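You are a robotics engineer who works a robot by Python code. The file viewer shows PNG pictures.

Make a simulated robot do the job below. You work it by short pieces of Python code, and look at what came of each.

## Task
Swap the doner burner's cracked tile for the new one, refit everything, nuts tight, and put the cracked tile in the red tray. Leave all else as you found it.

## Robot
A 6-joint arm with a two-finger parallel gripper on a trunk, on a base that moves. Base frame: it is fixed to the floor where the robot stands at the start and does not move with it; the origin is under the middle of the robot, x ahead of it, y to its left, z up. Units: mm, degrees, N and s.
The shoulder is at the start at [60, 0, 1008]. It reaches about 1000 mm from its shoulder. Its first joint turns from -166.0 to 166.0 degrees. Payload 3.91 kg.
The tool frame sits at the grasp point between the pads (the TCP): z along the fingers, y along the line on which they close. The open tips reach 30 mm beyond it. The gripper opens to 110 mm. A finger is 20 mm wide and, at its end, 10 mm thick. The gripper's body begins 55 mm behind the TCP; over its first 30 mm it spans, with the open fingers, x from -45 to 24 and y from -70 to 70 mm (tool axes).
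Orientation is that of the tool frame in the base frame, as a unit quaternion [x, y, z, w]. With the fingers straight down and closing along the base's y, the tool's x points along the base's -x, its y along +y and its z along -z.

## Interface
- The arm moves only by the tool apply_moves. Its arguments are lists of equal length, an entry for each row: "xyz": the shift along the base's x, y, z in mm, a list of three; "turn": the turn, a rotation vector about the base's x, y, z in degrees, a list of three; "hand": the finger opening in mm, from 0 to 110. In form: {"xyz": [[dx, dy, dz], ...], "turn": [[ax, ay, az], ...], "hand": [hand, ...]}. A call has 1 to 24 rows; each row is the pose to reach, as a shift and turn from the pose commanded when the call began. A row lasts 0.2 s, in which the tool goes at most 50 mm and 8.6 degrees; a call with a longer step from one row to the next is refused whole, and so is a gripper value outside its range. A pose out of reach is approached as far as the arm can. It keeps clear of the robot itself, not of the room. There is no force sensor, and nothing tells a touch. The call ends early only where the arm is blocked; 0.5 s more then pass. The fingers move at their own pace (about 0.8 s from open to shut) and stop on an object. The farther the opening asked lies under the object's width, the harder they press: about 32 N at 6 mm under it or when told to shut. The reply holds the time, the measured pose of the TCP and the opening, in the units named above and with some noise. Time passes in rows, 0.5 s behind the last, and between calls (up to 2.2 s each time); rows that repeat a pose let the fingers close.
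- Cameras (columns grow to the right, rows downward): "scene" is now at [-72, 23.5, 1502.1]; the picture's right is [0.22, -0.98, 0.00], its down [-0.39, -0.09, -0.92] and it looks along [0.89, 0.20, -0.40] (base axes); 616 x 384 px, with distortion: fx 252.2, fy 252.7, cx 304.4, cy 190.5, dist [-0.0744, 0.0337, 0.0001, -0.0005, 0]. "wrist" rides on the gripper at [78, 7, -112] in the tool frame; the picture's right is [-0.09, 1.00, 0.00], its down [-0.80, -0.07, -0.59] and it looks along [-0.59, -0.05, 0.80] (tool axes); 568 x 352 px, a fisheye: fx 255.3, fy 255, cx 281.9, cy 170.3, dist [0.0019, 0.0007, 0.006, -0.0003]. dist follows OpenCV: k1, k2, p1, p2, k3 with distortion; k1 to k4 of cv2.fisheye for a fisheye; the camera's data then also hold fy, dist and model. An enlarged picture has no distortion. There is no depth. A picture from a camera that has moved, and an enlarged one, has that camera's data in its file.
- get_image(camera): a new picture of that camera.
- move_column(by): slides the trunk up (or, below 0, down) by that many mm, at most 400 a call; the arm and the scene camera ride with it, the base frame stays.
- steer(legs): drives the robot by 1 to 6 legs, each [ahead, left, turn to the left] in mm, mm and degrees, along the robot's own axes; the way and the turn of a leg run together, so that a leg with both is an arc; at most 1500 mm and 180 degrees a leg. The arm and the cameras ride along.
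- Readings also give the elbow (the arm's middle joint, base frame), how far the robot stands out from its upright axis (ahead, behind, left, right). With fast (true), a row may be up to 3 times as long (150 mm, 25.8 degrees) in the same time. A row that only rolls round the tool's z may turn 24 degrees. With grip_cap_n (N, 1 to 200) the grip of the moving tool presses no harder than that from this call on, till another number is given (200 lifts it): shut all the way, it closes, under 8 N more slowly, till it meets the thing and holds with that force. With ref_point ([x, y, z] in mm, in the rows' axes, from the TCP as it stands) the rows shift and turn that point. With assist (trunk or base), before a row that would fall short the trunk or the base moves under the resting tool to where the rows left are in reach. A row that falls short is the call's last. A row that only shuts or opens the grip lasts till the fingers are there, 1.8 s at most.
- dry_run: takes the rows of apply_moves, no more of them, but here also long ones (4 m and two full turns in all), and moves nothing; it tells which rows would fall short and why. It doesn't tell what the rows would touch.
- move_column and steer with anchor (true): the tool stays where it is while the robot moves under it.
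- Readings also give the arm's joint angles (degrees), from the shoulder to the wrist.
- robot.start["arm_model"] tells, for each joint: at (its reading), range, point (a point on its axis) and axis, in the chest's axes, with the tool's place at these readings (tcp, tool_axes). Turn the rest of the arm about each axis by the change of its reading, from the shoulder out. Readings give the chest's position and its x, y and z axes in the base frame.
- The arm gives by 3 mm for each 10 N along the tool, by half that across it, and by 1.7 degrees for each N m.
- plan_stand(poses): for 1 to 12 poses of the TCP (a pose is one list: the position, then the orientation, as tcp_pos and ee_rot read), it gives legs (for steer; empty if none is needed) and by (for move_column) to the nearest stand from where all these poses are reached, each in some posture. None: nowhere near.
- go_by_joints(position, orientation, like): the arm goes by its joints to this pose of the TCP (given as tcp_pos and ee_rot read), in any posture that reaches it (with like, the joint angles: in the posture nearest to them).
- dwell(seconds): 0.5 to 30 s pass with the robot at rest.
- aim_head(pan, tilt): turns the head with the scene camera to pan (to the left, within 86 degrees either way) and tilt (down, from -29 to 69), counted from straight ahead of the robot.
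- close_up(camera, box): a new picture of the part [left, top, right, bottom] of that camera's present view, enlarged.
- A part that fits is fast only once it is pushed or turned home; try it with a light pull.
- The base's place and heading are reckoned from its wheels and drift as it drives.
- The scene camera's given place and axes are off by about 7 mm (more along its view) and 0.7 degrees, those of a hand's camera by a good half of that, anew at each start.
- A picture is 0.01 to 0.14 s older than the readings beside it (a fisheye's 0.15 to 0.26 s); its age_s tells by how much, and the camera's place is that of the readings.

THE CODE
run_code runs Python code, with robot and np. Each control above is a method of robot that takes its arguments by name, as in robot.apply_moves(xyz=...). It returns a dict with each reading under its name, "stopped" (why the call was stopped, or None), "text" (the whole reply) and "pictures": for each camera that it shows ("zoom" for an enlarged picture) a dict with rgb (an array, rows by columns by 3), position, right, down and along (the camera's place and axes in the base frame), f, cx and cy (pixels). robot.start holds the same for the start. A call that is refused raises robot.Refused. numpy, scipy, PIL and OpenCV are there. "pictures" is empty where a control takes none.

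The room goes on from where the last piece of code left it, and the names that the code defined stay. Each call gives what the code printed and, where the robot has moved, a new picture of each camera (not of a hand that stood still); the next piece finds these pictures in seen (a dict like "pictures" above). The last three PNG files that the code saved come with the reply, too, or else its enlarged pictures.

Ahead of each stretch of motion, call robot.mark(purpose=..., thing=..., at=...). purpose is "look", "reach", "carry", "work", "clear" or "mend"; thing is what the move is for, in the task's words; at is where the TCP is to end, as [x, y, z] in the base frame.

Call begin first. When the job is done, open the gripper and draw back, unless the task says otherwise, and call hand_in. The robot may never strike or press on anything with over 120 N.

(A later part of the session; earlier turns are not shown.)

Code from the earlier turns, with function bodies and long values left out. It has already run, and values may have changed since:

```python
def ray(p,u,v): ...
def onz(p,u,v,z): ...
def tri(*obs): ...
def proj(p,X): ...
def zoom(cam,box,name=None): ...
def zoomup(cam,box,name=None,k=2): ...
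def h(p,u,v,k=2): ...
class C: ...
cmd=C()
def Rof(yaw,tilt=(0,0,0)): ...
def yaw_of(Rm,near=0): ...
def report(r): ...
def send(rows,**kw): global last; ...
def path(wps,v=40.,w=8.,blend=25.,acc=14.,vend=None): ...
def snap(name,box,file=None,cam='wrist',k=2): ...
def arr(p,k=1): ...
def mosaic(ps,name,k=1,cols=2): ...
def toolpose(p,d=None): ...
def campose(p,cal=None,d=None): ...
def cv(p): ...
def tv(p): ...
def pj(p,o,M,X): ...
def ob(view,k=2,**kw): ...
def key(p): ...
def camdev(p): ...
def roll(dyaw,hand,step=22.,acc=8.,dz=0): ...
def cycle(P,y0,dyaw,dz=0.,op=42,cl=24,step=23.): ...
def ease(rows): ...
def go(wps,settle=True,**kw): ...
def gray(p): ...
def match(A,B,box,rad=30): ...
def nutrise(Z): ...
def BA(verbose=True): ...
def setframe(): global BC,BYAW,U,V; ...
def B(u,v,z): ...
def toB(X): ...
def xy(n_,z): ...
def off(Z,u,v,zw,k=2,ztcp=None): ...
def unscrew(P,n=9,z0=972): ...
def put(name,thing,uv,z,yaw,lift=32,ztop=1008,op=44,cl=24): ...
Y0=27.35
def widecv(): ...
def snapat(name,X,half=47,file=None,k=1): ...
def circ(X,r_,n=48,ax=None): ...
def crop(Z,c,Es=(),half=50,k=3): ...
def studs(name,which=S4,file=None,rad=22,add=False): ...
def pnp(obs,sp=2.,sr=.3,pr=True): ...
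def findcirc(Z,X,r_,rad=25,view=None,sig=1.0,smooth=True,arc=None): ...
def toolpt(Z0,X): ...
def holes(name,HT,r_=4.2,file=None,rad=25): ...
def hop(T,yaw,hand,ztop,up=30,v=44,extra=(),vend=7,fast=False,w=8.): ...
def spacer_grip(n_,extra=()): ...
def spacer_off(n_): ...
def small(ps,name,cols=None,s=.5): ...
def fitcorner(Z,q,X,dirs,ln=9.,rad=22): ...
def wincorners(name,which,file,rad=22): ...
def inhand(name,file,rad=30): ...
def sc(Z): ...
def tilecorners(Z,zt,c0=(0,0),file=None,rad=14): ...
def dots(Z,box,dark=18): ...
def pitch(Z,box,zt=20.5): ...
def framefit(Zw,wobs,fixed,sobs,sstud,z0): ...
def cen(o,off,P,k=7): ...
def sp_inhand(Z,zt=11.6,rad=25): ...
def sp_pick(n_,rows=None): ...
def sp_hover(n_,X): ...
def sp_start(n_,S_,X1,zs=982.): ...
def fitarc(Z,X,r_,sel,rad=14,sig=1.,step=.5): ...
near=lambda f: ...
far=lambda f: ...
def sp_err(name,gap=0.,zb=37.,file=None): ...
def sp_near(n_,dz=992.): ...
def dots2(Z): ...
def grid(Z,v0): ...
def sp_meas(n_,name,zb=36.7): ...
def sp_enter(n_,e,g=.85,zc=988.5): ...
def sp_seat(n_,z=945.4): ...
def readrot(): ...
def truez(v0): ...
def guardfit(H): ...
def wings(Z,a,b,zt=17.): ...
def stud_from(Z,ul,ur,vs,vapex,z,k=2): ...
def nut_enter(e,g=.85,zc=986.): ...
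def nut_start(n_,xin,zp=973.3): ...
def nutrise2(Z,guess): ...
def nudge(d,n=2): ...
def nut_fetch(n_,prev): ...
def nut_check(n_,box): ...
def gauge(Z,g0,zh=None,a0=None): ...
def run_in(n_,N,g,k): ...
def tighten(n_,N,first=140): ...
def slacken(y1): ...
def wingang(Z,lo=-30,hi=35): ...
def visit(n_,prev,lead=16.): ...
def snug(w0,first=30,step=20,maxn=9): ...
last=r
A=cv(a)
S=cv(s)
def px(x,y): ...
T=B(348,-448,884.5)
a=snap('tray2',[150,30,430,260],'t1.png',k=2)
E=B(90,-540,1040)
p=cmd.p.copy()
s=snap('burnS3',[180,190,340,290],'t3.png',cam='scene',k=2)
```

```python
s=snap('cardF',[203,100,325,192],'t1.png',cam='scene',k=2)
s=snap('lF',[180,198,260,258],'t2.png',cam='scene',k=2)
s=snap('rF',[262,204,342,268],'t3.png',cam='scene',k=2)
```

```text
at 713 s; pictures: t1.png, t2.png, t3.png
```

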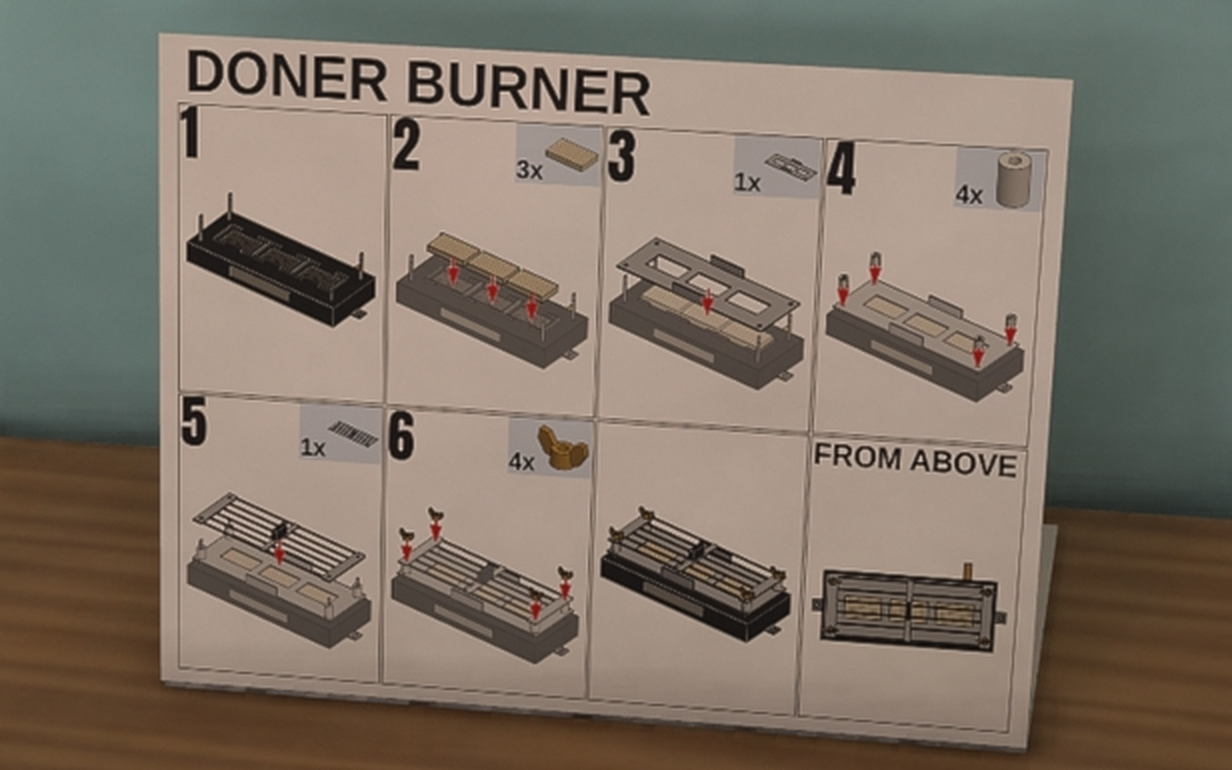

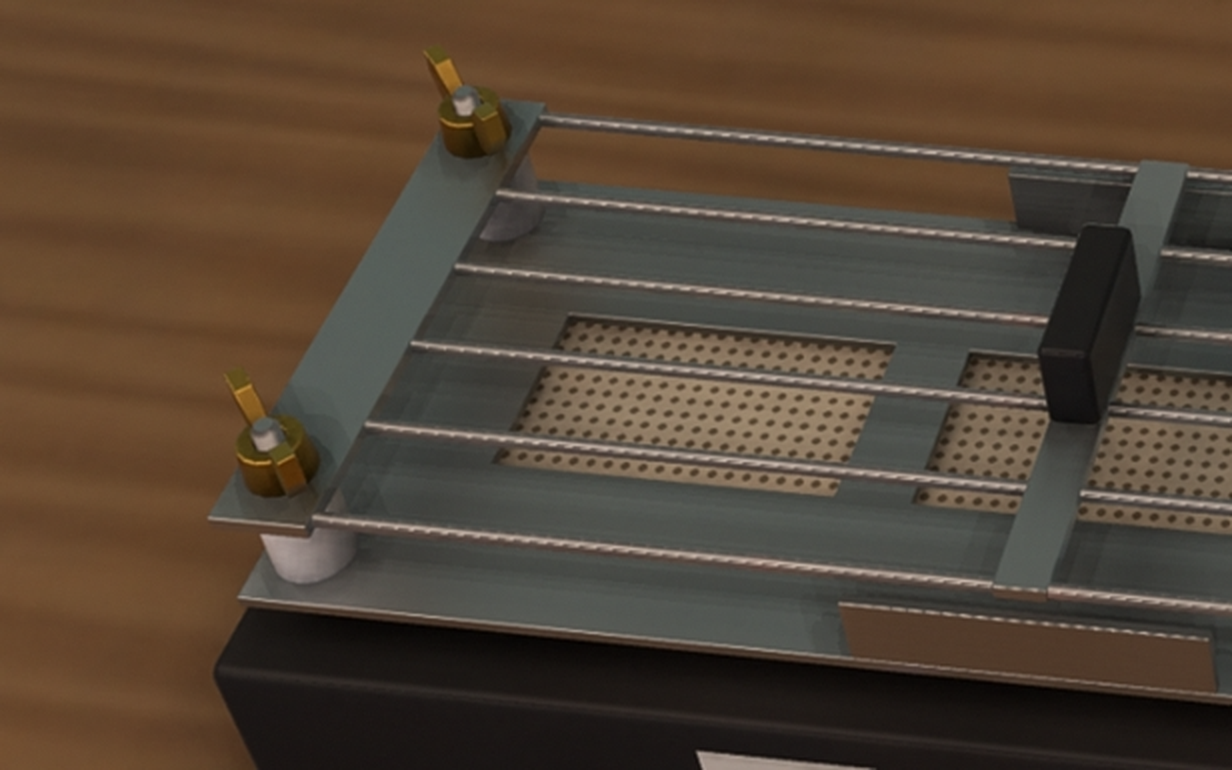

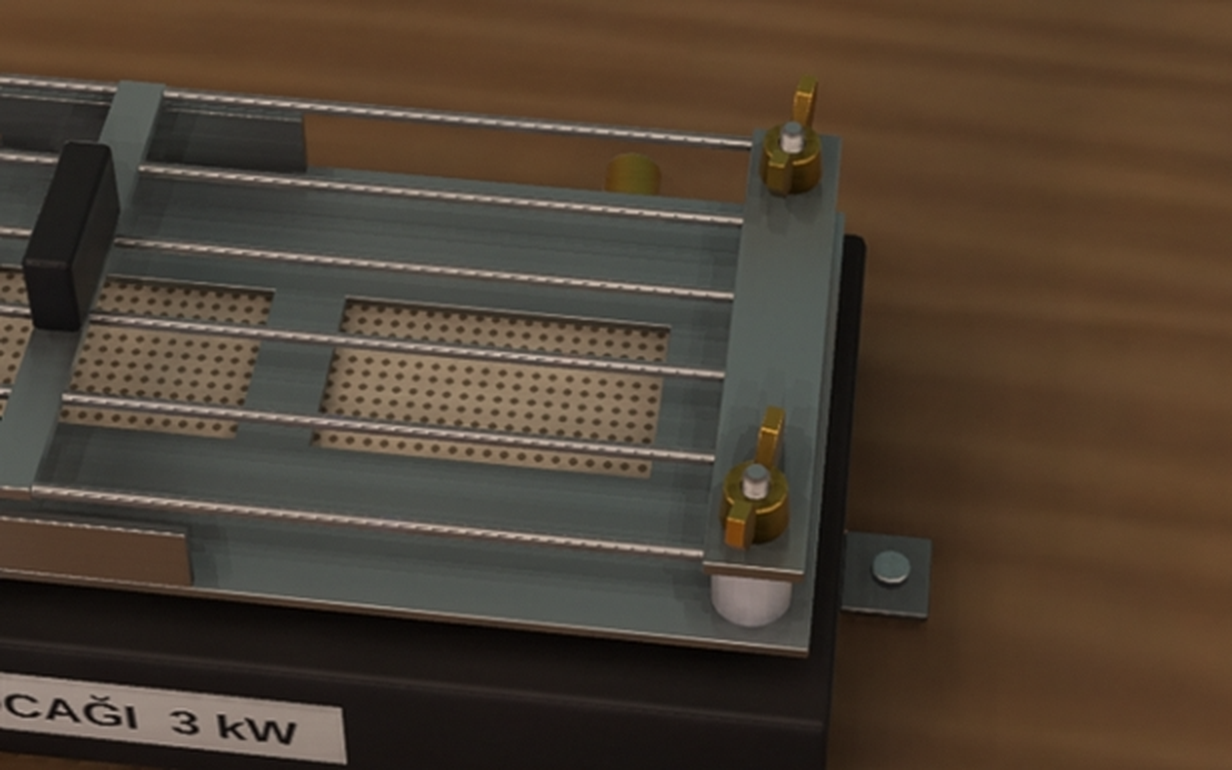

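Request:
hand_in()

```text
Handed in.
```

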